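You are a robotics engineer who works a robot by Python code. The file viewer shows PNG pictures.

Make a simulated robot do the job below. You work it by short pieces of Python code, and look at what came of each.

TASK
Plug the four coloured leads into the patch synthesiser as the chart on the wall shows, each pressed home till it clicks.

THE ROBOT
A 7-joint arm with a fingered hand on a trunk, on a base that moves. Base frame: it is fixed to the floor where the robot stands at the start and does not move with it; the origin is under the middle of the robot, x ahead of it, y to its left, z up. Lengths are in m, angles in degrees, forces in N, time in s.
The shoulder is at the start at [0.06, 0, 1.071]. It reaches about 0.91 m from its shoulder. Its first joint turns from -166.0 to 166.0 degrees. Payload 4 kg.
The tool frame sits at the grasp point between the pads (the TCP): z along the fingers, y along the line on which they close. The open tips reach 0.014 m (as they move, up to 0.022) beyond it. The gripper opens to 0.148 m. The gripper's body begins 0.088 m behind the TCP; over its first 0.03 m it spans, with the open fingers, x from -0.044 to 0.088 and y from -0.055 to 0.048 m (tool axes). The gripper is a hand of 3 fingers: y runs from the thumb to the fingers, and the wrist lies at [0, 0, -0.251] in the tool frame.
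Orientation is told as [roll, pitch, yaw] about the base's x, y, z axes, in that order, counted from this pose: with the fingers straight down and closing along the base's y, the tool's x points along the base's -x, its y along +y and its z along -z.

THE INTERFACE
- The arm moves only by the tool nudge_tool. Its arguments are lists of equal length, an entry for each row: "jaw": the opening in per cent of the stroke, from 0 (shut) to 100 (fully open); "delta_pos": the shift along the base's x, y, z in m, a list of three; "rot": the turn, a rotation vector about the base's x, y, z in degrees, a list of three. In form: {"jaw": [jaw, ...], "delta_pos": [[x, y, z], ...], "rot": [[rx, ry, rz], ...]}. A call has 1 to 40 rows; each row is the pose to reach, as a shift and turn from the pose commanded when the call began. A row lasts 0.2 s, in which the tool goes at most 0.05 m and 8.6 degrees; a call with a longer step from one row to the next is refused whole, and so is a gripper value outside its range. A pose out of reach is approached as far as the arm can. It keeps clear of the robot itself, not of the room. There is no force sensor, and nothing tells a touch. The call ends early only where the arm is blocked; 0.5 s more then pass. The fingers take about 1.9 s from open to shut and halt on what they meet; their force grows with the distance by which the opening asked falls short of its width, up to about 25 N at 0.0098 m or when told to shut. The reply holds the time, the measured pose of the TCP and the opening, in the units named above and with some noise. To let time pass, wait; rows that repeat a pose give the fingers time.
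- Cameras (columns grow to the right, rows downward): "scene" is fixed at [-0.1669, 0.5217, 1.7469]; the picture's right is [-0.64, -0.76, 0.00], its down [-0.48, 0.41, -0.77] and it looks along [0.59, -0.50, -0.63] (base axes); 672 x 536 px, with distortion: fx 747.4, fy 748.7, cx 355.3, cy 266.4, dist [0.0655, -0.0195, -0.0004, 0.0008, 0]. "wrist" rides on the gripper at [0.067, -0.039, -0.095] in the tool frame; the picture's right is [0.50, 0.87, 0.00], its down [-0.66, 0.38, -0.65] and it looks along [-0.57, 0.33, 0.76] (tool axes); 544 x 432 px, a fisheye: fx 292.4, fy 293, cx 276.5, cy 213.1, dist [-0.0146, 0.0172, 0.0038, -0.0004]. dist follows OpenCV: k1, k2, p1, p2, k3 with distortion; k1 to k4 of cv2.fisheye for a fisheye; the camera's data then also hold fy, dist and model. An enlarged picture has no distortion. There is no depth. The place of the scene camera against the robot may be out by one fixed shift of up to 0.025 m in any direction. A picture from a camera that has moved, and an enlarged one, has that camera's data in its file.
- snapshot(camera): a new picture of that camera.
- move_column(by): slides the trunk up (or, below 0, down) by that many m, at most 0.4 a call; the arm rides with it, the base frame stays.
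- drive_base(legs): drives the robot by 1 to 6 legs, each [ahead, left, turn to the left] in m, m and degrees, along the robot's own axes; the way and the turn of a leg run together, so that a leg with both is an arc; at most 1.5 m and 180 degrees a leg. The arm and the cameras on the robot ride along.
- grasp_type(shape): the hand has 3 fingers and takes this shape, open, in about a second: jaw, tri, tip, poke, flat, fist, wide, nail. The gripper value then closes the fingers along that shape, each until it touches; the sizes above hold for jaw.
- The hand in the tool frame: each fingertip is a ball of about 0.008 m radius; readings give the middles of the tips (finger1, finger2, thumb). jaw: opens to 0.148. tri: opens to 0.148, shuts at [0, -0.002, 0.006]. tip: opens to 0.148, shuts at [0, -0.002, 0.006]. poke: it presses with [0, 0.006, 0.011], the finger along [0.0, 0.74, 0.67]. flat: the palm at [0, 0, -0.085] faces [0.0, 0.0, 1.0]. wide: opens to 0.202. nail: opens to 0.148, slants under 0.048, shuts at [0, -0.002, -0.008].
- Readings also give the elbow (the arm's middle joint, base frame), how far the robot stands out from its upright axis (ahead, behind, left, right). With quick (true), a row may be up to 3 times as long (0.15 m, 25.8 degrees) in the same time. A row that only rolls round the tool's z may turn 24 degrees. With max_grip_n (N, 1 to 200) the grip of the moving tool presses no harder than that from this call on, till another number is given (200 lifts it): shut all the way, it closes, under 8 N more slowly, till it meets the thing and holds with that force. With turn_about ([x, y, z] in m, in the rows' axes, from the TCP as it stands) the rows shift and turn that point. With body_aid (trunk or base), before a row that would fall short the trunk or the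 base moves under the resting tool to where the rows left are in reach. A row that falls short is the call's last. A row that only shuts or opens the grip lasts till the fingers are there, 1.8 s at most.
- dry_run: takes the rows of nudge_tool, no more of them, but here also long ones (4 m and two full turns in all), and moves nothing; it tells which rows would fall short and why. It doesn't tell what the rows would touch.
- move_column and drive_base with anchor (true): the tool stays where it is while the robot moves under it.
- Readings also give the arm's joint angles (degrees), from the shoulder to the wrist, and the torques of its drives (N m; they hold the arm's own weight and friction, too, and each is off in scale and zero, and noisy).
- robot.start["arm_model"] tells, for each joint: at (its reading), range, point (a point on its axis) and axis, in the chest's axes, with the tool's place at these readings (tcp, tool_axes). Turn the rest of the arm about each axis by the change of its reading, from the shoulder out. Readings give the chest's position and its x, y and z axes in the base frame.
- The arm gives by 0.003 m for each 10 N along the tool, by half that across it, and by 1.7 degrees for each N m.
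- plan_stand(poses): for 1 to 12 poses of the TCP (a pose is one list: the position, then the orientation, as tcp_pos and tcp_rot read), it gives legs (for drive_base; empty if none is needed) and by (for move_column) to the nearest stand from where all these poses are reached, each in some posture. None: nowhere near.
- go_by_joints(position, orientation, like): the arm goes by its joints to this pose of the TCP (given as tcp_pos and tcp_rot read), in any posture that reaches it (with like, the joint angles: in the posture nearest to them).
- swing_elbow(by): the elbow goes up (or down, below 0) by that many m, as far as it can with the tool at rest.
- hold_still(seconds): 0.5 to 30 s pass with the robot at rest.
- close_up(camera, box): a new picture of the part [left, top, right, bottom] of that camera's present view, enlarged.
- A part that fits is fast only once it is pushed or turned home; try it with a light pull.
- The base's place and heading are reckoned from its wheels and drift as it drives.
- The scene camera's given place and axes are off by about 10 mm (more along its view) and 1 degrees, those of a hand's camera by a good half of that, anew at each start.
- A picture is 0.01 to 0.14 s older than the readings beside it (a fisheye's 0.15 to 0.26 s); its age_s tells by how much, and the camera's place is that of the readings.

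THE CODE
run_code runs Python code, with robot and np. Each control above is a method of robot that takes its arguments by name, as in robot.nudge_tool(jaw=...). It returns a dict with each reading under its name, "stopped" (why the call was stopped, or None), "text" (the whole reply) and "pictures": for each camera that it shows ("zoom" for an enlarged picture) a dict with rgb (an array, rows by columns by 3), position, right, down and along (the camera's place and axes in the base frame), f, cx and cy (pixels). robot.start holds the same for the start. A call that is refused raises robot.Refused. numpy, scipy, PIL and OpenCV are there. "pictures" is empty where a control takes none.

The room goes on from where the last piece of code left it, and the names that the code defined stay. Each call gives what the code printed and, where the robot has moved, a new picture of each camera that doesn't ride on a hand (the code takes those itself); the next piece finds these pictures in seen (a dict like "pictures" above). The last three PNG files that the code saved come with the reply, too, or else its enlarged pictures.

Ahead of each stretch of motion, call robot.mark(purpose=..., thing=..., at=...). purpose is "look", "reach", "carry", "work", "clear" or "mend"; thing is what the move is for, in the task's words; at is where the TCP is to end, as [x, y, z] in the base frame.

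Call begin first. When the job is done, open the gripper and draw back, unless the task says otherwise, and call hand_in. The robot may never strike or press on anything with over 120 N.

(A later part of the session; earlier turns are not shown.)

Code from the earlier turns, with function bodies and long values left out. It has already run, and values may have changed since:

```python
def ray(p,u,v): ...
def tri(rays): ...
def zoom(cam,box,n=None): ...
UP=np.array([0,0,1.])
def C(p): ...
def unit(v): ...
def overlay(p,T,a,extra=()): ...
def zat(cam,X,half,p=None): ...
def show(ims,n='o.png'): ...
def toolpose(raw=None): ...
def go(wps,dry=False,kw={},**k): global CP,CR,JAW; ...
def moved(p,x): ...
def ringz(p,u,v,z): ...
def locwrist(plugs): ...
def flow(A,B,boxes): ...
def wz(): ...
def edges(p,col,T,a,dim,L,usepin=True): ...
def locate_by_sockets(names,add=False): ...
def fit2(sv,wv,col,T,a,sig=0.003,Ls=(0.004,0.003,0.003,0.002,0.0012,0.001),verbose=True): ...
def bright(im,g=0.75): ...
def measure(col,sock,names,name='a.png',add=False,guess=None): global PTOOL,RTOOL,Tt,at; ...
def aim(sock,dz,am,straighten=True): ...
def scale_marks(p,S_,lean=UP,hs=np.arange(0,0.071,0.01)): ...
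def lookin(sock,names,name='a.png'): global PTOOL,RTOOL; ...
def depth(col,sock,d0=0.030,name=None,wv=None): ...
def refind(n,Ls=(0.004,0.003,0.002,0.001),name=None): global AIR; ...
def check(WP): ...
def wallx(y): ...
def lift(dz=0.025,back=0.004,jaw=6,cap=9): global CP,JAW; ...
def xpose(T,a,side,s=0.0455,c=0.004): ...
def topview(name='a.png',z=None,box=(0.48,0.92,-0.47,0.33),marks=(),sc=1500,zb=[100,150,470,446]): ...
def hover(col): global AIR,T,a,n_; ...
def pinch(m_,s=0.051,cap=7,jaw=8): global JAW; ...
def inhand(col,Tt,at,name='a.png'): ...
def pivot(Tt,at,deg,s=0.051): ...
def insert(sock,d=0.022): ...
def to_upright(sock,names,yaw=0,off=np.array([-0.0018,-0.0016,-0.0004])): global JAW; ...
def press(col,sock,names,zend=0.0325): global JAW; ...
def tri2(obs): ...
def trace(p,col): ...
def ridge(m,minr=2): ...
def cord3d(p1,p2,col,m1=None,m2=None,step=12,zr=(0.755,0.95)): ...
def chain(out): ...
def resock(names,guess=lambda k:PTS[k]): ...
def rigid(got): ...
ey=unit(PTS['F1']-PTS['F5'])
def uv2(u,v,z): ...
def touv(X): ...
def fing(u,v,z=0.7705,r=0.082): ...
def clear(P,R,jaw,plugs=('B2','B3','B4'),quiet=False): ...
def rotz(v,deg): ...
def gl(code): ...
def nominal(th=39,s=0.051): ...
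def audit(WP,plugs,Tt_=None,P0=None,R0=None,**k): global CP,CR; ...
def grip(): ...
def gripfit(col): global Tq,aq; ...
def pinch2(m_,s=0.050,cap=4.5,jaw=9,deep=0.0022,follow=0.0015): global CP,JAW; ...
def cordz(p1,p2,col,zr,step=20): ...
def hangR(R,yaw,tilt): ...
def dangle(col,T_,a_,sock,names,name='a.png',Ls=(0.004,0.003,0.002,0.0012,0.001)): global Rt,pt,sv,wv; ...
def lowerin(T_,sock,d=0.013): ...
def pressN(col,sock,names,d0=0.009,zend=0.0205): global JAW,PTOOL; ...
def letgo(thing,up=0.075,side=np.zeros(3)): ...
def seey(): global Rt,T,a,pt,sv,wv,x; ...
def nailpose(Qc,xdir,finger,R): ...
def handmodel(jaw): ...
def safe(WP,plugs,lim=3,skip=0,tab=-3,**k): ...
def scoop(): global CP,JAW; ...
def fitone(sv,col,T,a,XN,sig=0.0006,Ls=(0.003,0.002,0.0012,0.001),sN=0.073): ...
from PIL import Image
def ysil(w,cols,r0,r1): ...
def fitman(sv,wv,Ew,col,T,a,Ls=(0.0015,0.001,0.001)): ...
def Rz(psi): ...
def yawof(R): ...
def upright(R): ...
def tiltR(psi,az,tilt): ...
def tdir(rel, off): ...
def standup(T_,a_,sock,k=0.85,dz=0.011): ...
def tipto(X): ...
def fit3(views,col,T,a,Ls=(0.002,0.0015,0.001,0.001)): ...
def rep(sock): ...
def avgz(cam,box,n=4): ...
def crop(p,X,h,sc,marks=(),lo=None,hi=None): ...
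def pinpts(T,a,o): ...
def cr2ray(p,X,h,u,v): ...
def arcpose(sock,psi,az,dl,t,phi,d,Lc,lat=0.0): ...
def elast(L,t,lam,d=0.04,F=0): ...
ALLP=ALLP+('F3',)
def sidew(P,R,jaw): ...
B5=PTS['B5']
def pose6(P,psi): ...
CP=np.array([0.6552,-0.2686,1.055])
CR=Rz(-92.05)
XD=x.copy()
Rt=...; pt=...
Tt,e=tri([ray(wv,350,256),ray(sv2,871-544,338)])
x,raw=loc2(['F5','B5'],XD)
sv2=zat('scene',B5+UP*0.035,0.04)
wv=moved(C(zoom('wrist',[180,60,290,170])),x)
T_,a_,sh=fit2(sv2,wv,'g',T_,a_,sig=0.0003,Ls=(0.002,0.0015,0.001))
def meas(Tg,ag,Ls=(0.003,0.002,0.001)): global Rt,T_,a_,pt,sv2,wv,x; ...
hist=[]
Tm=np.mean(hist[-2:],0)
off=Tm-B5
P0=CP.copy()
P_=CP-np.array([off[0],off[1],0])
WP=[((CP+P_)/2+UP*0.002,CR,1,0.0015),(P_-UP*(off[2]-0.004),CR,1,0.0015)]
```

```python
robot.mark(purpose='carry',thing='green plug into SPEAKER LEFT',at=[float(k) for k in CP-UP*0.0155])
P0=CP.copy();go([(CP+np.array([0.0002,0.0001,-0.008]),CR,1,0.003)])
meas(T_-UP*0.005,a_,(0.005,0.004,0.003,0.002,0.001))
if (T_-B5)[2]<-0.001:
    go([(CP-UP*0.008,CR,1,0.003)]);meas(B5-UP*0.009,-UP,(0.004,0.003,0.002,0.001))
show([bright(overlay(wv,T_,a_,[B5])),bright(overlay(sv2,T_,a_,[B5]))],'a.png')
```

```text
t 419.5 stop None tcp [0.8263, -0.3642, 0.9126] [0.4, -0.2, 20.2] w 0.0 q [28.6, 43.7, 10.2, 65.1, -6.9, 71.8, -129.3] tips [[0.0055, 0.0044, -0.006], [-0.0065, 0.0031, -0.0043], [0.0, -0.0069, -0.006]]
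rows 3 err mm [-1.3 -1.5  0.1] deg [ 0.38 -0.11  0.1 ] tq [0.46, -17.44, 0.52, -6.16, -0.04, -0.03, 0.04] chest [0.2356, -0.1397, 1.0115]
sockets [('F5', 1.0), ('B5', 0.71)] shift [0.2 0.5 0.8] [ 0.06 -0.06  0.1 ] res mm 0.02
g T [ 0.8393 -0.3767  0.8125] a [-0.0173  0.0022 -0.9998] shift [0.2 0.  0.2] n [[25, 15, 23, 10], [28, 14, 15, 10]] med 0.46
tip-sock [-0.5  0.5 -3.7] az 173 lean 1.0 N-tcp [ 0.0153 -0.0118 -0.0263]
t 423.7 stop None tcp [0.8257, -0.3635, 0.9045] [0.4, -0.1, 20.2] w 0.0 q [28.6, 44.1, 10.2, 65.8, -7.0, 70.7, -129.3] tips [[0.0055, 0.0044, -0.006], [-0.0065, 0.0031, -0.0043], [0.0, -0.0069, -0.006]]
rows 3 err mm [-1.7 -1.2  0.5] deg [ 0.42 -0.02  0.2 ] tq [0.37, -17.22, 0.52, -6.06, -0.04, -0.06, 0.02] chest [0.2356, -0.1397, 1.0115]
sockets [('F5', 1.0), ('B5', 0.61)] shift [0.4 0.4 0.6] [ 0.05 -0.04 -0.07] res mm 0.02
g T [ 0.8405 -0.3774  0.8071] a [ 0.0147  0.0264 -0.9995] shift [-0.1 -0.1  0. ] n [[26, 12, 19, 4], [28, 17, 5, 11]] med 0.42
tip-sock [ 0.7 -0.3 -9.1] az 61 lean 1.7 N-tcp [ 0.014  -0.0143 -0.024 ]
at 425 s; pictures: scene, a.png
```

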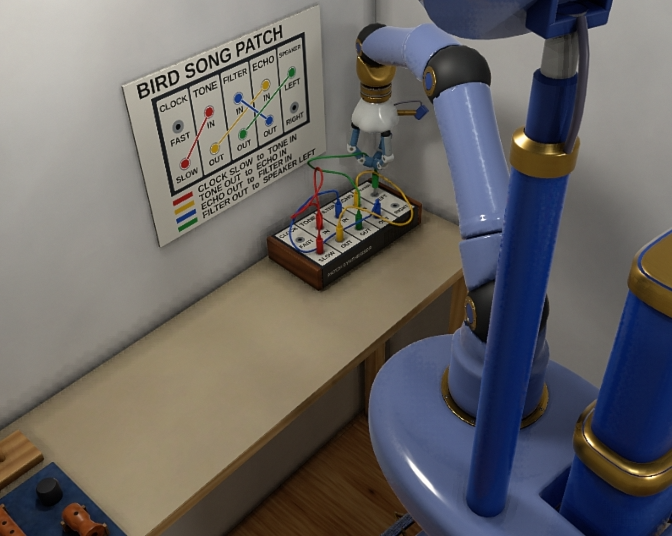

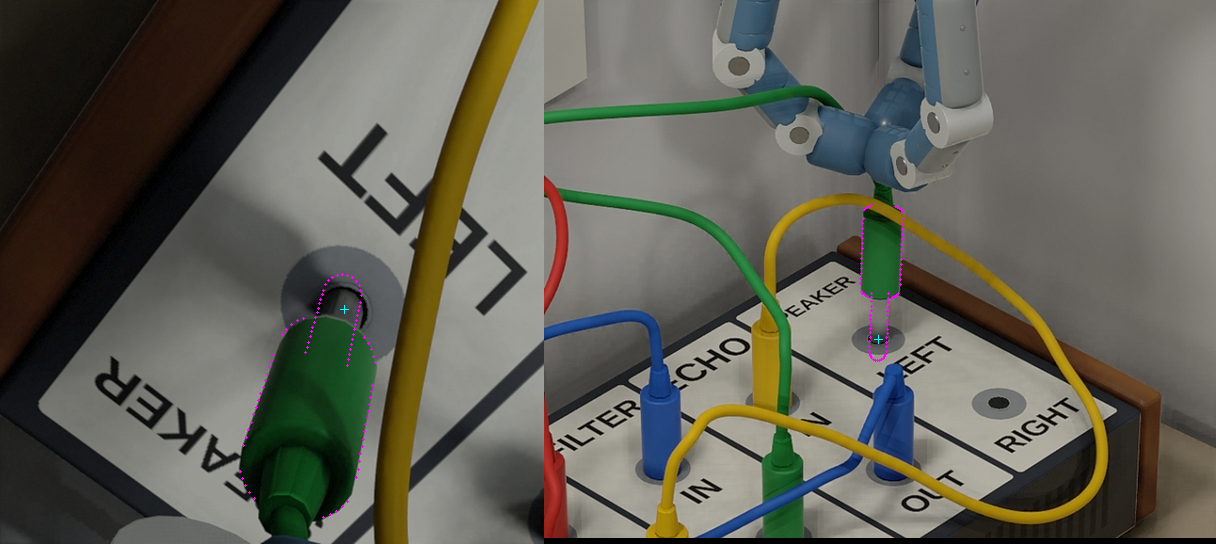

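```python
oc=pt-CP;print(oc);Pe=B5+UP*0.092-oc
WP=[(CP+np.array([0.004,0,0.0]),CR,22,0.004),(Pe+np.array([0.002,0.003,0]),CR,42,0.006)]
print(sidew(Pe+oc,CR,42))
if safe(WP,ALLP):
    robot.mark(purpose='reach',thing='green plug in SPEAKER LEFT, to press it home',at=[float(k) for k in Pe])
    go(WP)
    x,raw=loc2(['F5','B5'],XD);pt,Rt=toolpose(moved(raw,x));print(pt-B5)
    Image.fromarray(bright(raw['rgb'])).resize((1088,864)).save('b.png')
    sv=zat('scene',B5+UP*0.05+ey*0.02,0.09);Image.fromarray(bright(sv['rgb'])).save('a.png')
```

```text
[-0.0025 -0.0024  0.0004]
(19, 'cam')
6 rows {'synth': (80, 'f10', 4), 'wall': (21, 'f21', 5), 'table': (146, 'f11', 0), 'B2': (116, 'f20', 2), 'B3': (73, 'f20', 2), 'B4': (44, 'f20', 3), 'F4': (50, 'f10', 2), 'F2': (132, 'f10', 2), 'F1': (181, 'f20', 2), 'F3': (85, 'f10', 2)} every row is in reach OK
t 429.4 stop None tcp [0.8432, -0.3737, 0.9076] [0.4, -0.2, 20.2] w 0.0556 q [28.1, 48.0, 10.1, 57.9, -7.3, 74.7, -129.8] tips [[0.0329, 0.0193, -0.0002], [-0.035, 0.0214, 0.0007], [-0.0001, -0.0389, 0.0003]]
rows 6 err mm [-2.  -1.4  0.1] deg [ 0.44 -0.05  0.3 ] tq [0.24, -17.58, 0.38, -6.34, 0.0, 0.07, 0.0] chest [0.2355, -0.1397, 1.0115]
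sockets [('F5', 0.78), ('B5', 1.0)] shift [0.8 0.4 0.7] [ 0.06 -0.08  0.  ] res mm 0.01
[0.002  0.0029 0.0916]
at 430 s; pictures: scene, b.png, a.png
```

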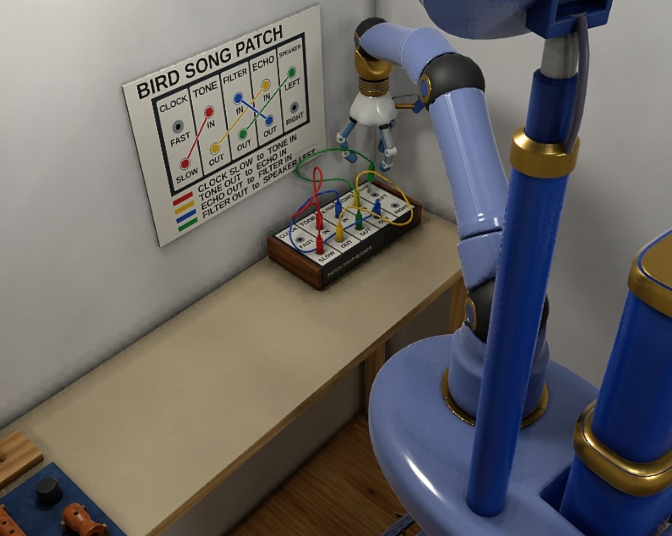

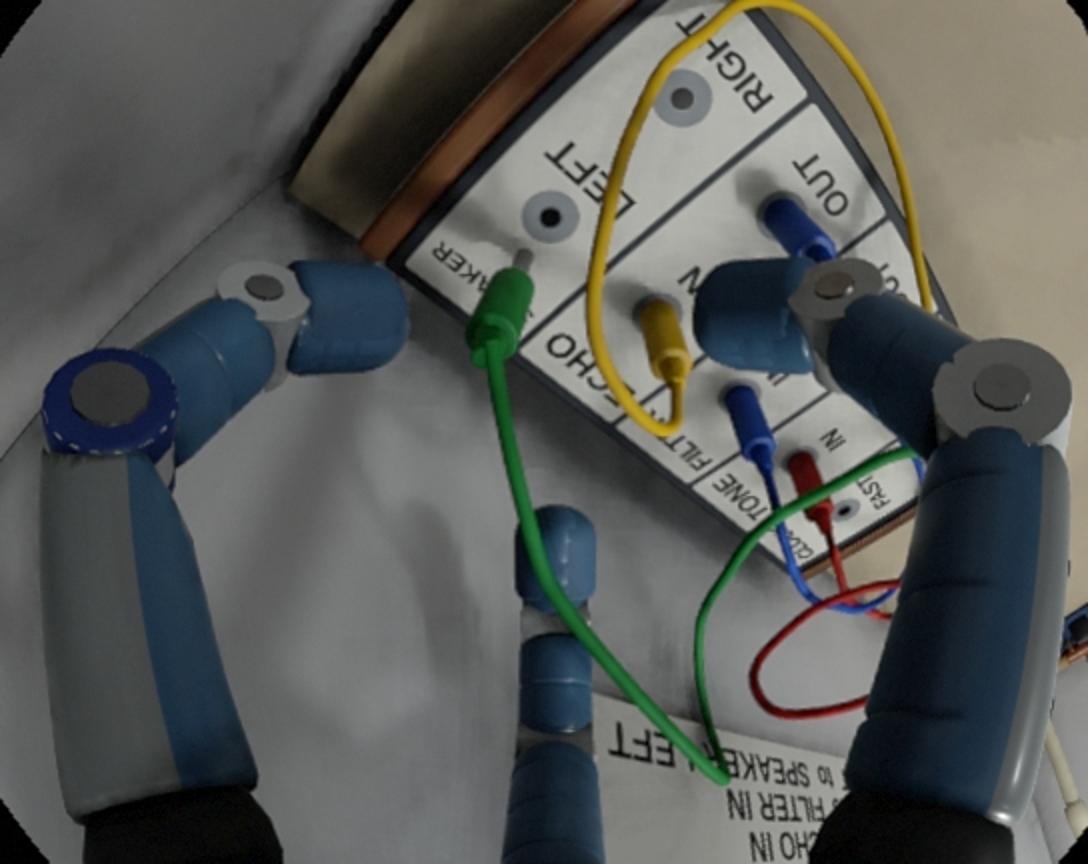

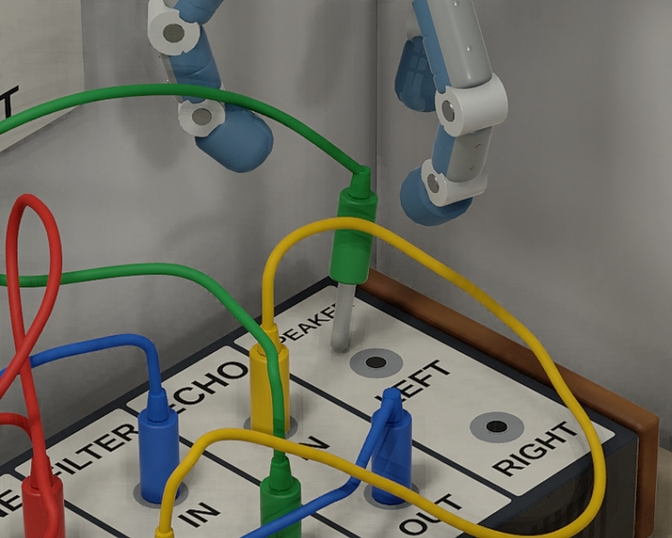

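```python
wf=moved(C(raw),x)
Tt,e=tri([ray(wf,262.5,125),ray(sv,340,351)]);Nn,e2=tri([ray(wf,241,178),ray(sv,363,168)]);print((Tt-B5)*1e3,e,(Nn-B5)*1e3,e2,np.linalg.norm(Tt-Nn))
sv2=zat('scene',B5+UP*0.05,0.05);wv=moved(C(zoom('wrist',[200,90,320,210])),x)
T_,a_,sh=fit2(sv2,wv,'g',Tt,unit(Tt-Nn),sig=0.0003,Ls=(0.003,0.002,0.001));rep('B5')
show([bright(overlay(wv,T_,a_,[B5])),bright(overlay(sv2,T_,a_,[B5]))],'a.png')
wb=moved(C(zoom('wrist',[200,170,420,400])),x);sb=zat('scene',B5+UP*0.09+ey*0.07,0.12)
for uv,c in cord3d(wb,sb,'g',zr=(0.86,0.97),step=26): print(uv,[((k-pt)*1e3).round(1) for k in c])
show([bright(wb['rgb']),bright(sb['rgb'])],'b.png')
```

```text
[14.7765  3.8447 -1.0333] [np.float64(0.00022831222905499252), np.float64(0.00022831222905486076)] [14.6739 -5.8067 72.3645] [np.float64(0.0008639111959019586), np.float64(0.0008639111959018008)] 0.07402964060791552
g T [ 0.8547 -0.3721  0.816 ] a [-0.0134  0.1665 -0.986 ] shift [-0.3 -0.1 -0.1] n [[24, 20, 25, 11], [28, 19, 12, 11]] med 0.44
tip-sock [14.9  5.  -0.2] az 95 lean 9.6 N-tcp [ 0.0139 -0.0101 -0.0198]
(106, 0) [array([ 15.6, -10.9, -27.9])]
(132, 0) [array([ 11.2,  -6.2, -29.1])]
(119, 23) []
(124, 49) [array([ 15.5,  -3.1, -15.2])]
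(130, 75) []
(136, 101) [array([18.7,  5.3, -6. ])]
(543, 120) [array([-53.6,  90.1, -17. ])]
(142, 127) [array([20.4,  9.6, -1.6])]
(517, 130) [array([-47.2,  44.2,  17. ])]
(492, 141) [array([-42.7,  40.2,  20. ]), array([-40. ,  87.3, -15.5])]
(467, 152) [array([-32.9,  86.4, -14.9])]
(149, 153) [array([22.2, 14.2,  2.7])]
(442, 163) [array([-33.4,  37.1,  22.2]), array([-25.8,  85.2, -14.2])]
(418, 173) [array([-28.7,  36.8,  22.3]), array([-18.7,  84.2, -13.6])]
(157, 178) [array([23.3, 18.5,  6.9])]
(395, 187) [array([-23.8,  36.8,  23. ]), array([-10.9,  84.9, -13. ])]
(164, 204) []
(376, 205) [array([-18.9,  37.6,  24.4]), array([ -2.7,  88.2, -12.3])]
(360, 226) [array([-13.9,  39.2,  26.3]), array([  7. ,  96.4, -13.4])]
(173, 229) [array([27.2, 28.7, 14.2])]
(344, 248) [array([-8.6, 41.1, 28.3]), array([ 18.9, 108.3, -16.2])]
(187, 252) [array([27.2, 33.9, 17.9]), array([ 93.1, 111.5, -46.7])]
(331, 272) [array([-3.4, 44.1, 30.4]), array([ 32.7, 123.8, -19.2])]
(203, 274) [array([26.8, 39.3, 21.5]), array([ 91. , 119.9, -38.7])]
(220, 295) [array([26.2, 44.8, 24.7]), array([ 87.5, 127. , -30.5])]
(329, 298) [array([ 0.1, 48. , 33.2]), array([ 41. , 135.1, -16.3])]
(237, 315) [array([25.3, 50.1, 28. ]), array([ 83.2, 132.8, -22.4])]
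(329, 324) [array([ 3.6, 52.8, 36. ]), array([ 47.1, 143.5, -11. ])]
(254, 336) [array([24.7, 55.6, 31.3]), array([ 79.1, 137.9, -13.8])]
(335, 350) [array([ 6.3, 58.7, 38.7]), array([ 50.3, 150.7,  -4.1])]
(271, 356) [array([24.2, 61.4, 34.2]), array([ 74.3, 141.7,  -5.6])]
(289, 376) [array([23.4, 67. , 37.3]), array([ 68.7, 144.3,   2.7])]
(341, 376) [array([ 8.9, 64.7, 41.6]), array([ 52.2, 155.3,   3.7])]
(307, 395) [array([23.1, 73.9, 39.7]), array([ 63.3, 146.5,  10.3])]
(349, 401) [array([11.5, 71.5, 44.3]), array([ 51.8, 157. ,  12.3])]
(324, 416) [array([23.4, 81.2, 42.4]), array([ 57.6, 146.1,  18.9])]
(359, 425) [array([14.7, 81. , 46.2]), array([ 49.4, 156. ,  21.2])]
(357, 451) [array([22.3, 93.2, 47.4]), array([ 44. , 138.7,  34. ])]
(375, 470) [array([ 25.1, 107.4,  48.2]), array([ 27.8, 113.2,  46.8]), array([ 30.6, 119.4,  45.1]), array([ 33.2, 125.3,  43.5])]
at 430 s; pictures: a.png, b.png
```

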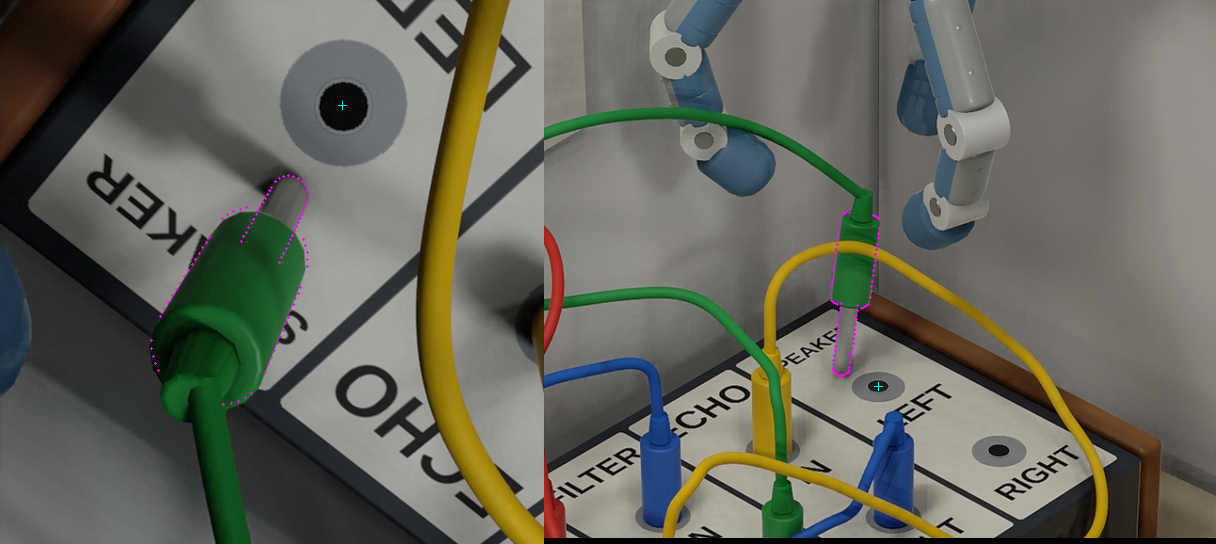

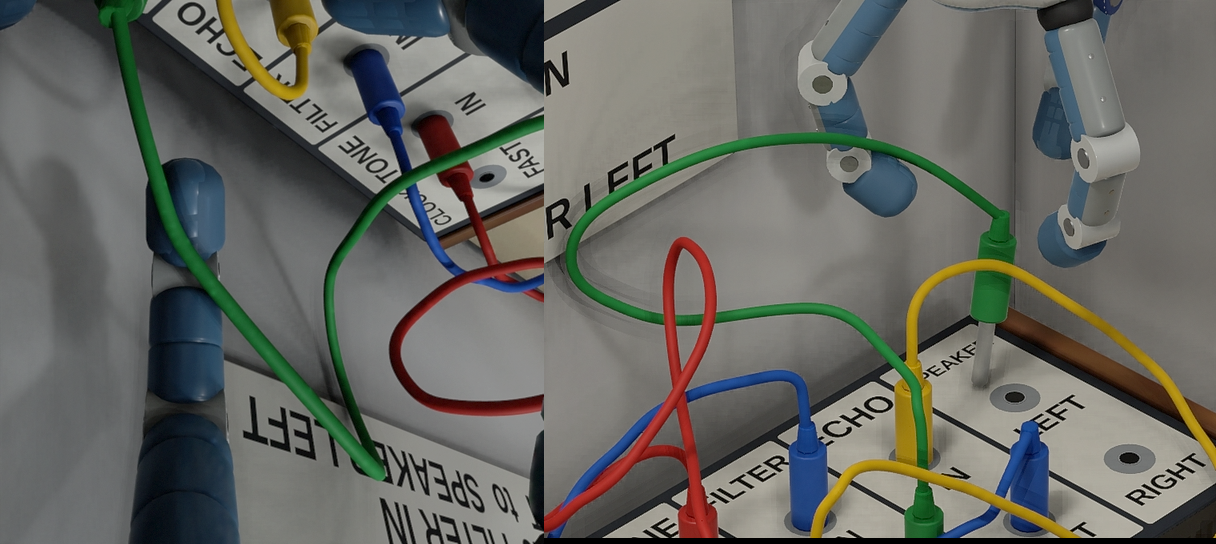

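```python
WP=[(CP+np.array([0.003,0.006,0.003]),CR,20,0.003),(CP+np.array([0.003,0.009,0.008]),CR,1,0.003),(CP+np.array([0.0,0.009,0.018]),CR,1,0.004)]
if safe(WP,ALLP):
    robot.mark(purpose='mend',thing='green plug into SPEAKER LEFT',at=[float(k) for k in WP[-1][0]])
    go(WP,kw=dict(max_grip_n=12));grip()
    x,raw=loc2(['F5','B5'],XD);pt,Rt=toolpose(moved(raw,x));print(pt-B5)
    Image.fromarray(bright(raw['rgb'])).resize((1088,864)).save('b.png')
    sv=zat('scene',B5+UP*0.05+ey*0.02,0.09);Image.fromarray(bright(sv['rgb'])).save('a.png')
```

```text
8 rows {'synth': (82, 'f10', 0), 'wall': (15, 'f21', 2), 'table': (150, 'f11', 0), 'B2': (126, 'f20', 0), 'B3': (83, 'f20', 0), 'B4': (49, 'f20', 0), 'F4': (56, 'f10', 0), 'F2': (140, 'f10', 1), 'F1': (190, 'f10', 1), 'F3': (94, 'f10', 0)} every row is in reach OK
t 432.0 stop None tcp [0.844, -0.3631, 0.9263] [0.4, -0.2, 20.2] w 0.0066 q [27.4, 46.6, 10.3, 57.5, -7.2, 76.6, -128.9] tips [[0.0057, 0.0036, -0.0077], [-0.0066, 0.0041, -0.0081], [0.0013, -0.0168, -0.0081]]
rows 8 err mm [-1.6 -1.1  0.2] deg [ 0.46 -0.    0.29] tq [0.18, -17.23, 0.48, -6.6, -0.02, 0.05, 0.05] chest [0.2355, -0.1397, 1.0115]
w 0.0066 r [ 6.7  7.8 16.9] L 22.3 offset 5.6
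sockets [('F5', 0.88), ('B5', 0.74)] shift [0.3 0.7 0.6] [ 0.08 -0.05  0.04] res mm 0.01
[0.002  0.0124 0.1101]
at 434 s; pictures: scene, b.png, a.png
```

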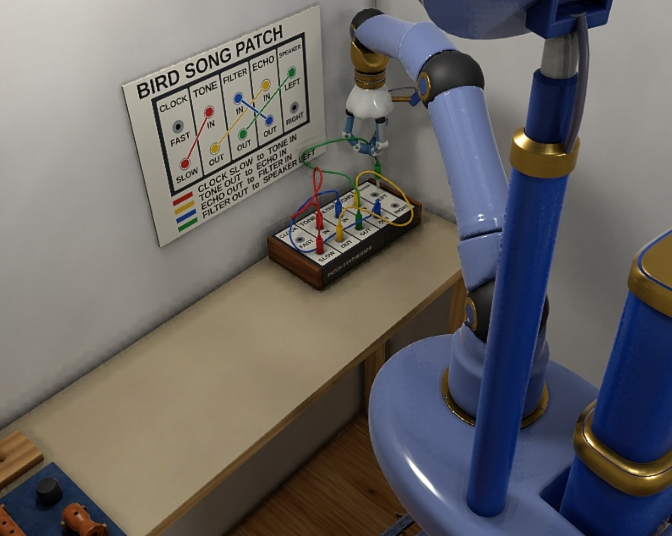

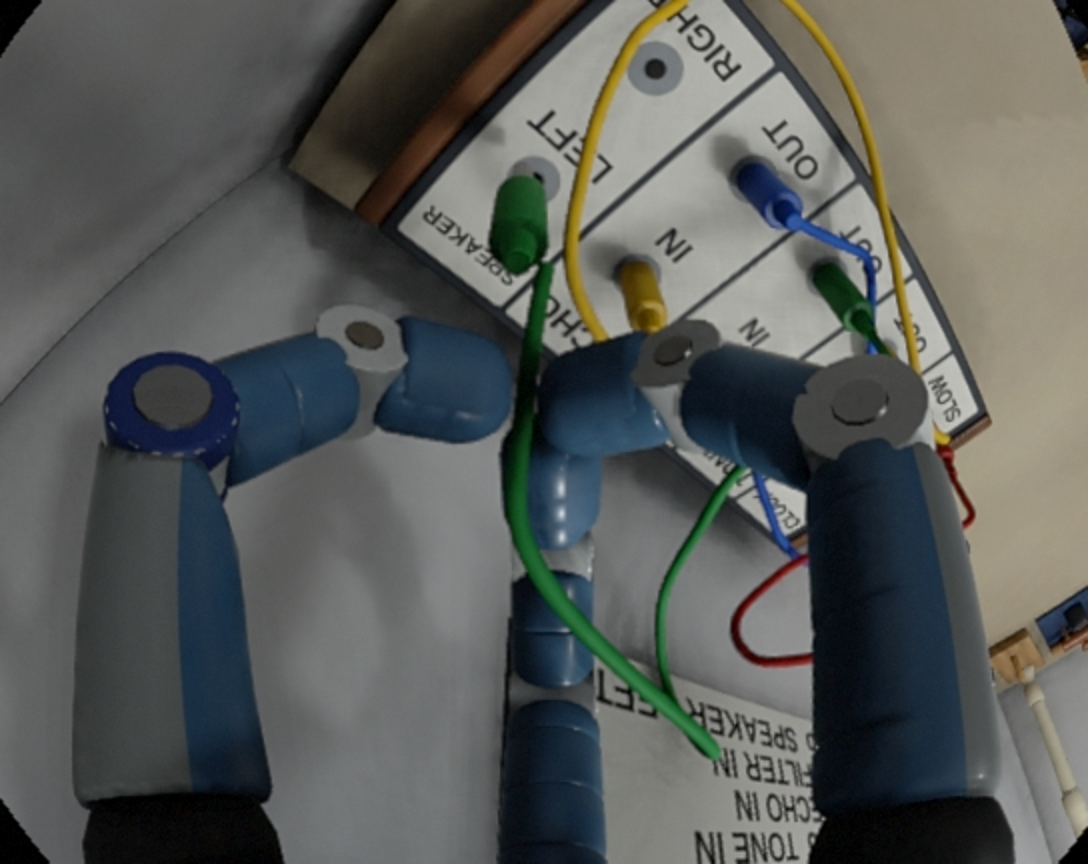

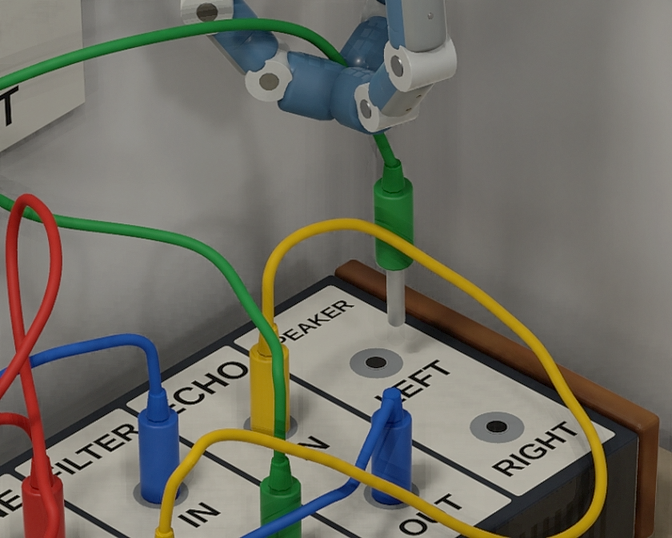

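```python
raw=robot.snapshot(camera='wrist')['pictures']['wrist'];Image.fromarray(bright(raw['rgb'])).resize((1088,864)).save('b.png')
x,raw=loc2(['F5','B5'],XD);pt,Rt=toolpose(moved(raw,x))
sv2=zat('scene',B5+UP*0.06,0.05);wv=moved(C(zoom('wrist',[190,70,360,270])),x)
show([bright(wv['rgb']),bright(sv2['rgb'])],'a.png')
```

```text
sockets [('F5', 0.82), ('B5', 0.69)] shift [ 0.1  0.7 -0.3] [ 0.06 -0.    0.03] res mm 0.01
at 434 s; pictures: b.png, a.png
```

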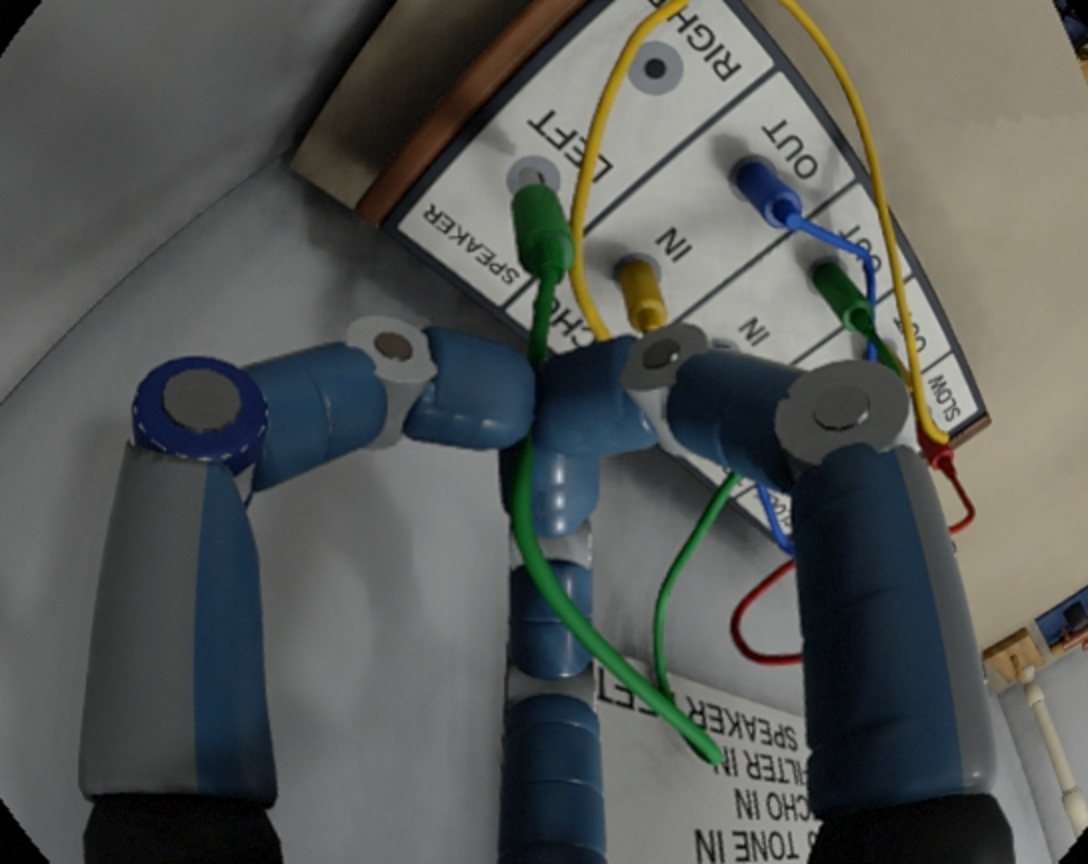

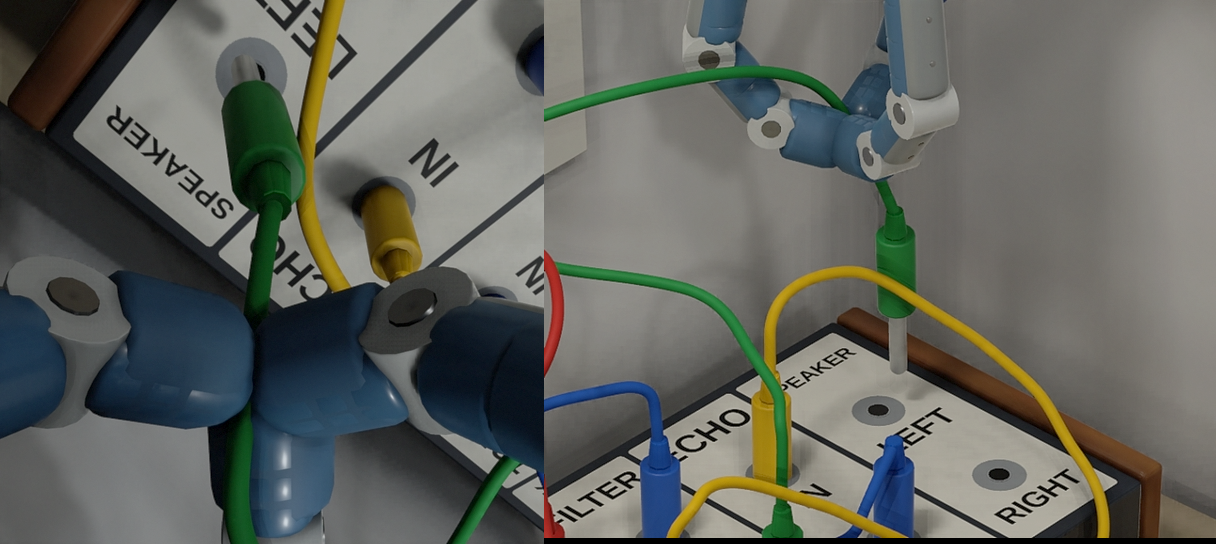

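```python
Tt,e=tri([ray(wv,242,56),ray(sv2,899-544,373)]);Nn,e2=tri([ray(wv,271,205),ray(sv2,893-544,210)]);print((Tt-B5)*1e3,e,np.linalg.norm(Tt-Nn))
def meas(Tg,ag,Ls=(0.003,0.002,0.001)):
    global sv2,wv,T_,a_,pt,Rt,x
    x,raw=loc2(['F5','B5'],XD);pt,Rt=toolpose(moved(raw,x))
    sv2=zat('scene',B5+UP*0.03,0.04);wv=moved(C(zoom('wrist',[215,65,325,175])),x)
    T_,a_,sh=fit2(sv2,wv,'g',Tg,ag,sig=0.0003,Ls=Ls);rep('B5')
meas(Tt,unit(Tt-Nn))
show([bright(overlay(wv,T_,a_,[B5])),bright(overlay(sv2,T_,a_,[B5]))],'b.png')
off=T_-B5;P0=CP.copy();P_=CP-np.array([off[0],off[1],0]);Tm=T_.copy()
WP=[(CP+(P_-CP)*0.6+UP*0.001,CR,1,0.003),(P_-UP*(off[2]-0.005),CR,1,0.003)]
print(sidew(WP[-1][0],CR,1))
if np.linalg.norm(T_-Tt)<0.004 and safe(WP,ALLP):
    robot.mark(purpose='mend',thing='green plug into SPEAKER LEFT',at=[float(k) for k in WP[-1][0]])
    go(WP);grip();meas(Tm+CP-P0,a_,(0.004,0.003,0.002,0.001))
    show([bright(overlay(wv,T_,a_,[B5])),bright(overlay(sv2,T_,a_,[B5]))],'a.png')
```

```text
[-4.0017 -7.3667 14.3039] [np.float64(0.000780819375763884), np.float64(0.0007808193757638738)] 0.07274161507028518
sockets [('F5', 0.82), ('B5', 0.71)] shift [ 0.1  0.7 -0.3] [ 0.06 -0.    0.03] res mm 0.01
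g T [ 0.836  -0.3836  0.8318] a [ 0.0637 -0.0962 -0.9933] shift [ 0.1 -0.   0.1] n [[22, 20, 24, 11], [28, 20, 5, 11]] med 0.41
tip-sock [-3.7 -6.5 15.6] az -56 lean 6.6 N-tcp [-0.0106 -0.0117 -0.0219]
(38, 'cam')
7 rows {'synth': (98, 'f10', 6), 'wall': (17, 'f21', 4), 'table': (157, 'f11', 6), 'B2': (128, 'f21', 6), 'B3': (86, 'f20', 6), 'B4': (60, 'f20', 6), 'F4': (69, 'f10', 6), 'F2': (140, 'f11', 6), 'F1': (187, 'f11', 6), 'F3': (98, 'f10', 6)} every row is in reach OK
t 435.4 stop None tcp [0.8466, -0.3571, 0.9151] [0.4, -0.2, 20.2] w 0.0 q [26.8, 47.1, 10.3, 58.4, -7.3, 75.2, -128.2] tips [[0.0035, 0.0015, -0.0058], [-0.0043, 0.002, -0.0059], [0.0003, -0.0124, -0.0069]]
rows 7 err mm [-1.  -1.5  0.7] deg [ 0.37 -0.06  0.2 ] tq [0.48, -17.84, 0.51, -6.09, -0.01, -0.02, 0.03] chest [0.2356, -0.1397, 1.0115]
w 0.0000 r [ 3.8  4.7 12.4] L 15.1 offset 4.8
sockets [('F5', 0.76), ('B5', 0.82)] shift [-0.2  0.7  0.3] [0.07 0.02 0.02] res mm 0.01
g T [ 0.8394 -0.375   0.8206] a [ 0.0604 -0.0519 -0.9968] shift [0.1 0.  0.1] n [[21, 20, 24, 11], [25, 18, 8, 9]] med 0.35
tip-sock [-0.3  2.1  4.4] az -41 lean 4.6 N-tcp [-0.0102 -0.0127 -0.022 ]
at 436 s; pictures: scene, b.png, a.png
```

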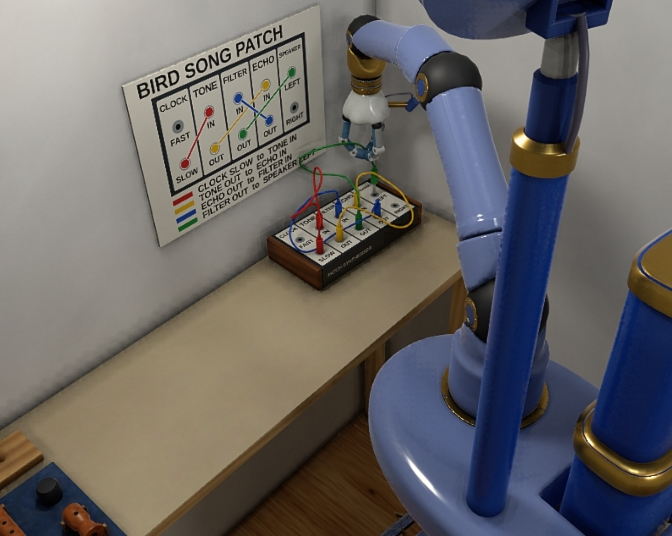

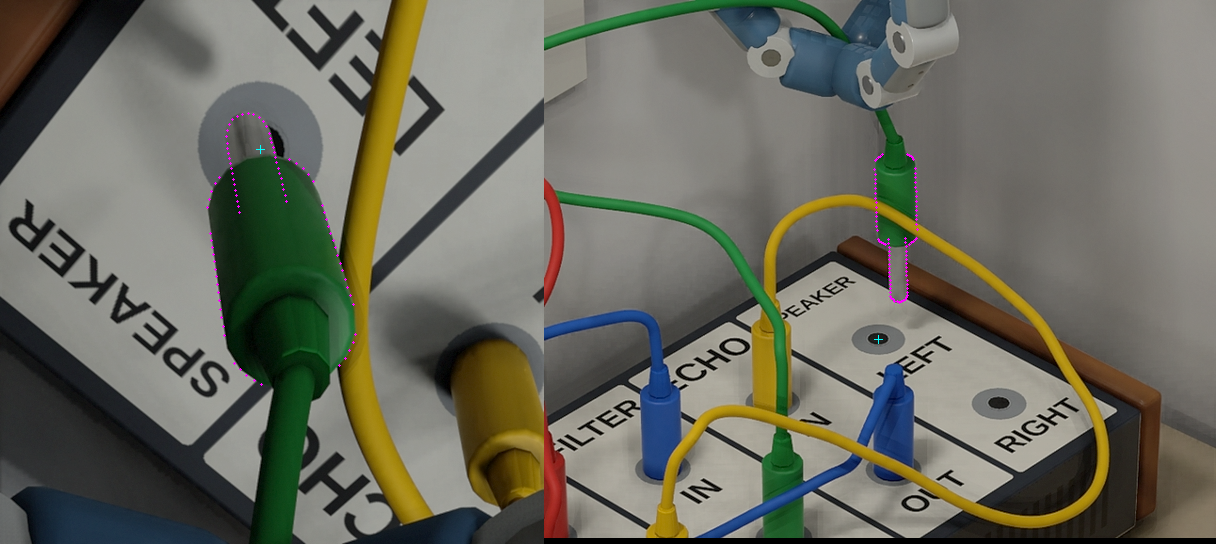

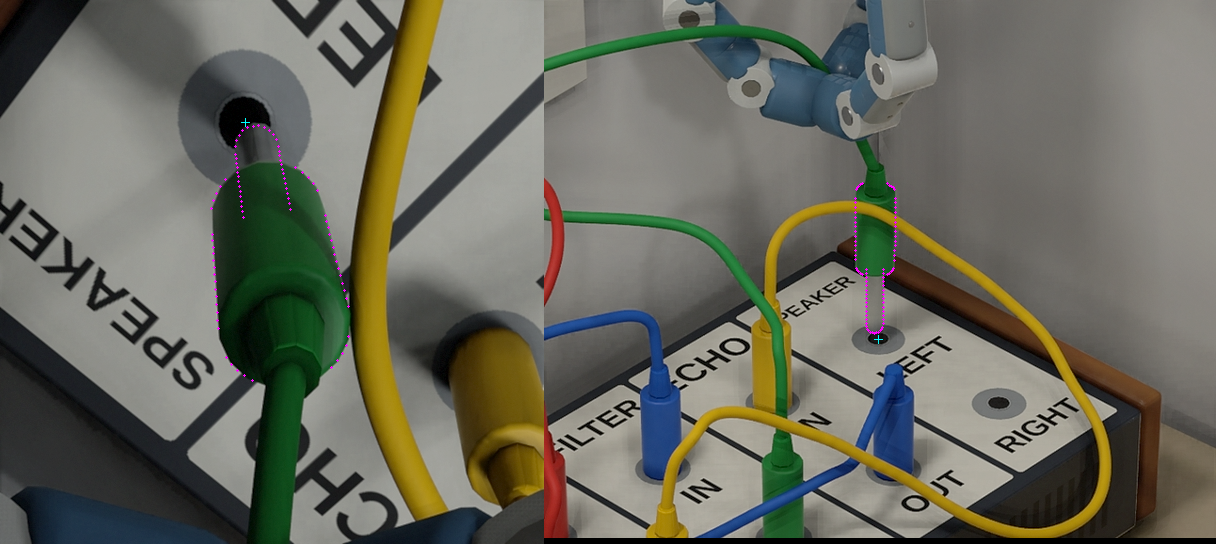

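```python
off=T_-B5;P0=CP.copy();P_=CP-np.array([off[0],off[1],0])*0.9;Tm=T_.copy()
WP=[(P_-UP*0.002,CR,1,0.0015),(P_-UP*(off[2]+0.0035),CR,1,0.002)]
if safe(WP,ALLP):
    robot.mark(purpose='mend',thing='green plug into SPEAKER LEFT',at=[float(k) for k in WP[-1][0]-UP*0.008])
    go(WP);meas(B5-UP*0.002,a_,(0.004,0.003,0.002,0.001))
    if (T_-B5)[2]<-0.002 and np.linalg.norm((T_-B5)[:2])<0.002:
        dl=a_*[1,1,0];go([(CP-UP*0.008+dl*0.07,CR,1,0.003)]);meas(B5-UP*0.009,-UP,(0.004,0.003,0.002,0.001))
    show([bright(overlay(wv,T_,a_,[B5])),bright(overlay(sv2,T_,a_,[B5]))],'a.png')
    w=robot.snapshot(camera='wrist')['pictures']['wrist'];Image.fromarray(bright(w['rgb'])).resize((1088,864)).save('b.png')
```

```text
6 rows {'synth': (91, 'f10', 5), 'wall': (17, 'f21', 0), 'table': (150, 'f11', 5), 'B2': (125, 'f21', 5), 'B3': (82, 'f20', 5), 'B4': (54, 'f20', 5), 'F4': (63, 'f10', 5), 'F2': (138, 'f11', 4), 'F1': (186, 'f11', 4), 'F3': (94, 'f10', 5)} every row is in reach OK
t 437.7 stop None tcp [0.847, -0.3587, 0.9072] [0.4, -0.1, 20.2] w 0.0 q [26.9, 47.7, 10.3, 58.6, -7.4, 74.4, -128.3] tips [[0.0035, 0.0015, -0.0058], [-0.0043, 0.002, -0.0059], [0.0003, -0.0124, -0.0069]]
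rows 6 err mm [-1.5 -1.8  0.4] deg [ 0.43 -0.11  0.21] tq [0.22, -18.08, 0.65, -6.41, 0.01, -0.07, 0.02] chest [0.2356, -0.1397, 1.0115]
sockets [('F5', 0.82), ('B5', 0.75)] shift [0.4 0.9 0.9] [ 0.1  -0.06  0.04] res mm 0.01
g T [ 0.8391 -0.3767  0.8106] a [ 0.0157 -0.0569 -0.9983] shift [-0.  -0.1  0. ] n [[26, 3, 25, 11], [25, 15, 10, 9]] med 0.46
tip-sock [-0.7  0.4 -5.6] az -75 lean 3.4 N-tcp [-0.0079 -0.0121 -0.0245]
t 442.6 stop None tcp [0.8479, -0.364, 0.9003] [0.2, -0.3, 20.2] w 0.0 q [27.2, 48.5, 10.2, 58.5, -7.5, 73.6, -128.6] tips [[0.0035, 0.0015, -0.0058], [-0.0035, 0.0017, -0.0067], [0.0003, -0.0124, -0.0069]]
rows 4 err mm [-1.2 -2.2  0.6] deg [ 0.4  -0.2   0.27] tq [-0.03, -16.55, -0.06, -5.96, -0.2, 0.18, 0.06] chest [0.2361, -0.1391, 1.0123]
sockets [('F5', 0.76), ('B5', 0.69)] shift [0.1 1.3 0.9] [ 0.13 -0.01 -0.02] res mm 0.01
g T [ 0.8404 -0.3775  0.8072] a [ 0.072   0.0189 -0.9972] shift [-0.1 -0.1  0. ] n [[26, 15, 19, 4], [21, 17, 4, 11]] med 0.35
tip-sock [ 0.7 -0.4 -9. ] az 15 lean 4.3 N-tcp [-0.0116 -0.0144 -0.0201]
at 443 s; pictures: scene, a.png, b.png
```

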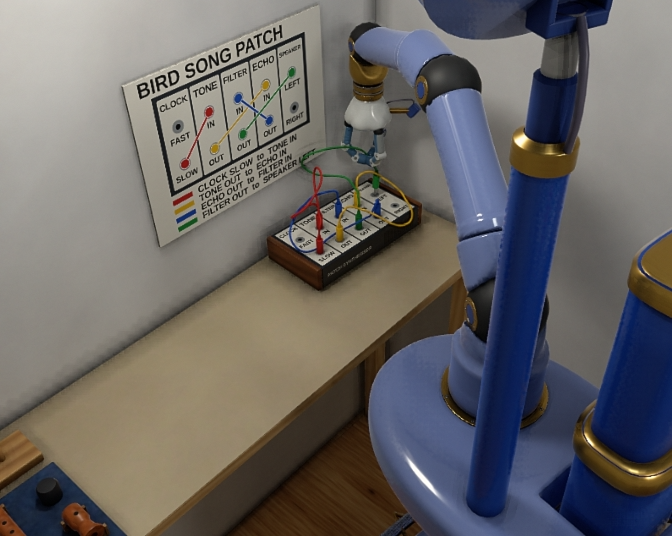

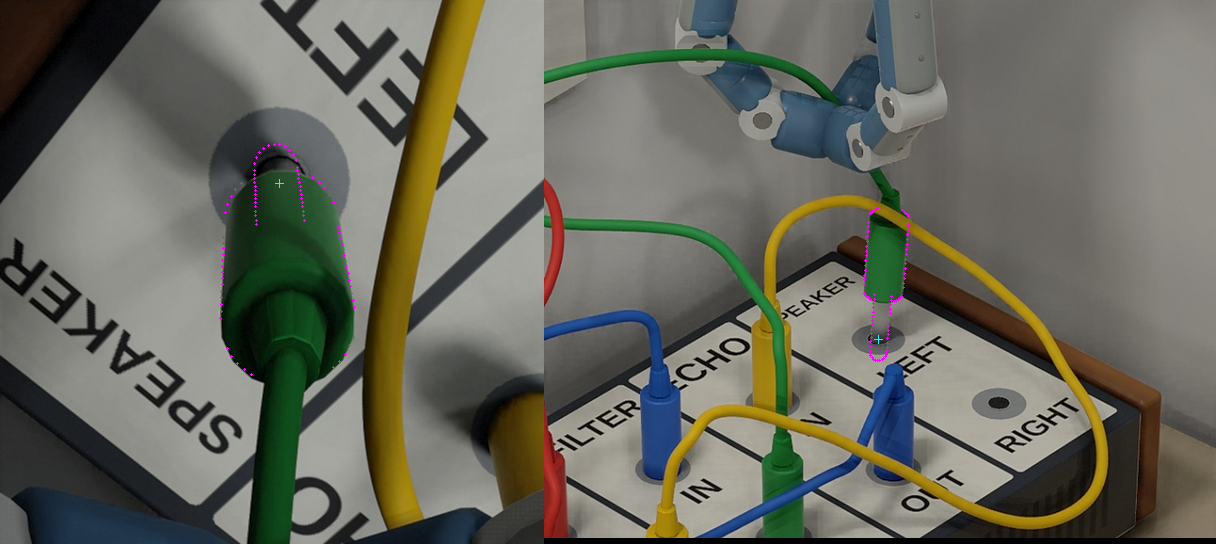

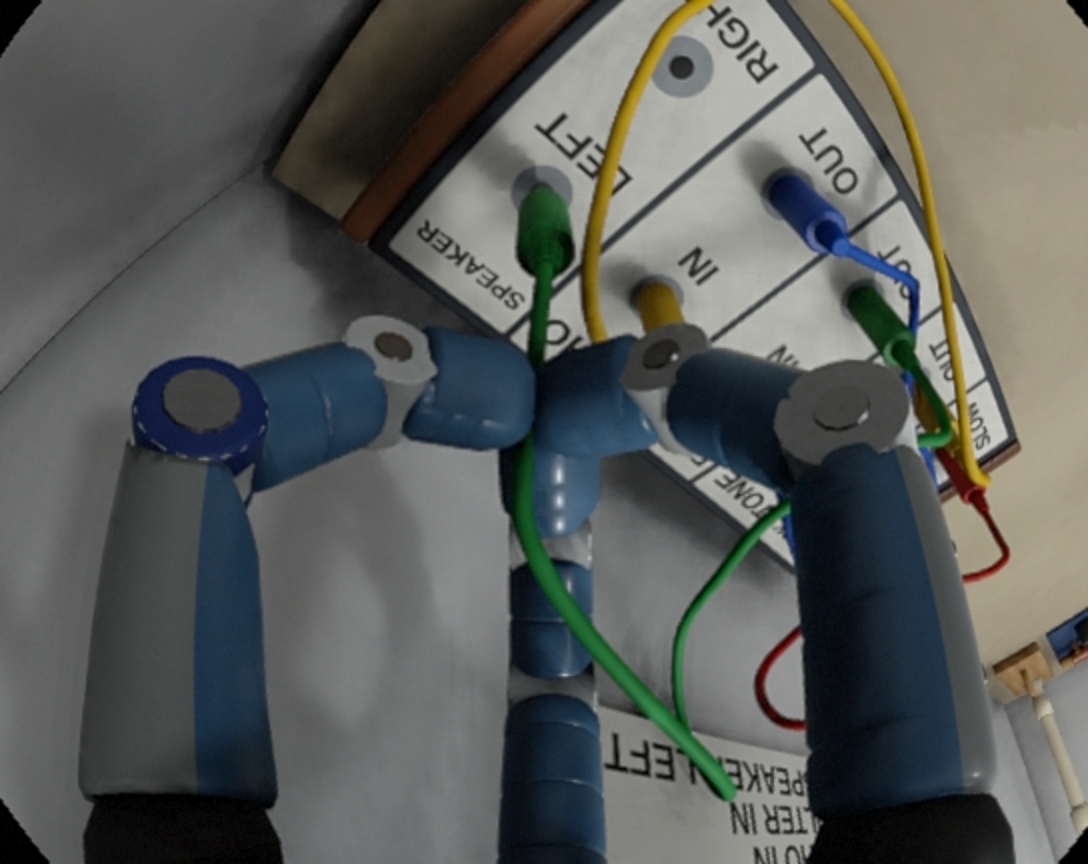

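```python
oc=pt-CP;print(oc,pt-B5)
WP=[(B5+np.array([0.004,0.008,0.079])-oc,CR,9,0.004),(B5+np.array([-0.0025,-0.0005,0.067])-oc,CR,10,0.005),(B5+np.array([-0.001,0,0.054])-oc,CR,8,0.005)]
print(sidew(B5+UP*0.025,CR,8),clear(B5+UP*0.027,CR,4,ALLP))
if safe(WP,ALLP):
    robot.mark(purpose='reach',thing='green plug in SPEAKER LEFT, to press it home',at=[float(k) for k in WP[-1][0]])
    go(WP,kw=dict(max_grip_n=12));grip()
    x,raw=loc2(['F5','B5'],XD);pt,Rt=toolpose(moved(raw,x));print(pt-B5)
    sv=zat('scene',B5+UP*0.025,0.03);wv=moved(C(zoom('wrist',[190,70,360,260])),x)
    show([scale_marks(wv,B5),scale_marks(sv,B5)],'a.png')
```

```text
[-0.0025 -0.0023  0.0008] [0.0071 0.0127 0.0839]
{'synth': (26, 'f10'), 'wall': (26, 'f21'), 'table': (85, 'f11'), 'B2': (113, 'f21'), 'B3': (64, 'f21'), 'B4': (21, 'f21'), 'F4': (27, 'f11'), 'F2': (131, 'f11'), 'F1': (184, 'f11'), 'F3': (78, 'f11')}
(19, 'cam') {'synth': (26, 'f10'), 'wall': (26, 'f21'), 'table': (85, 'f11'), 'B2': (113, 'f21'), 'B3': (64, 'f21'), 'B4': (21, 'f21'), 'F4': (27, 'f11'), 'F2': (131, 'f11'), 'F1': (184, 'f11'), 'F3': (78, 'f11')}
9 rows {'synth': (53, 'f10', 8), 'wall': (17, 'f21', 0), 'table': (112, 'f11', 8), 'B2': (118, 'f21', 8), 'B3': (72, 'f21', 8), 'B4': (29, 'f20', 8), 'F4': (39, 'f11', 8), 'F2': (135, 'f11', 8), 'F1': (186, 'f11', 0), 'F3': (85, 'f11', 8)} every row is in reach OK
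t 444.8 stop None tcp [0.8405, -0.3745, 0.8699] [0.4, -0.1, 20.2] w 0.0122 q [28.7, 49.6, 10.1, 61.8, -7.7, 69.3, -129.7] tips [[0.0125, 0.0076, -0.0081], [-0.0125, 0.0069, -0.0083], [-0.0004, -0.0145, -0.0083]]
rows 9 err mm [-0.6 -1.8  1.6] deg [ 0.32 -0.12  0.23] tq [0.33, -18.29, 0.5, -5.86, -0.02, -0.07, 0.0] chest [0.2361, -0.1392, 1.0123]
w 0.0122 r [14.6 14.3 14.5] L 24.6 offset -0.2
sockets [('F5', 0.71), ('B5', 0.81)] shift [-0.   1.1 -0.2] [ 0.07  0.03 -0.05] res mm 0.02
[-0.0006  0.0002  0.0539]
at 445 s; pictures: scene, a.png
```

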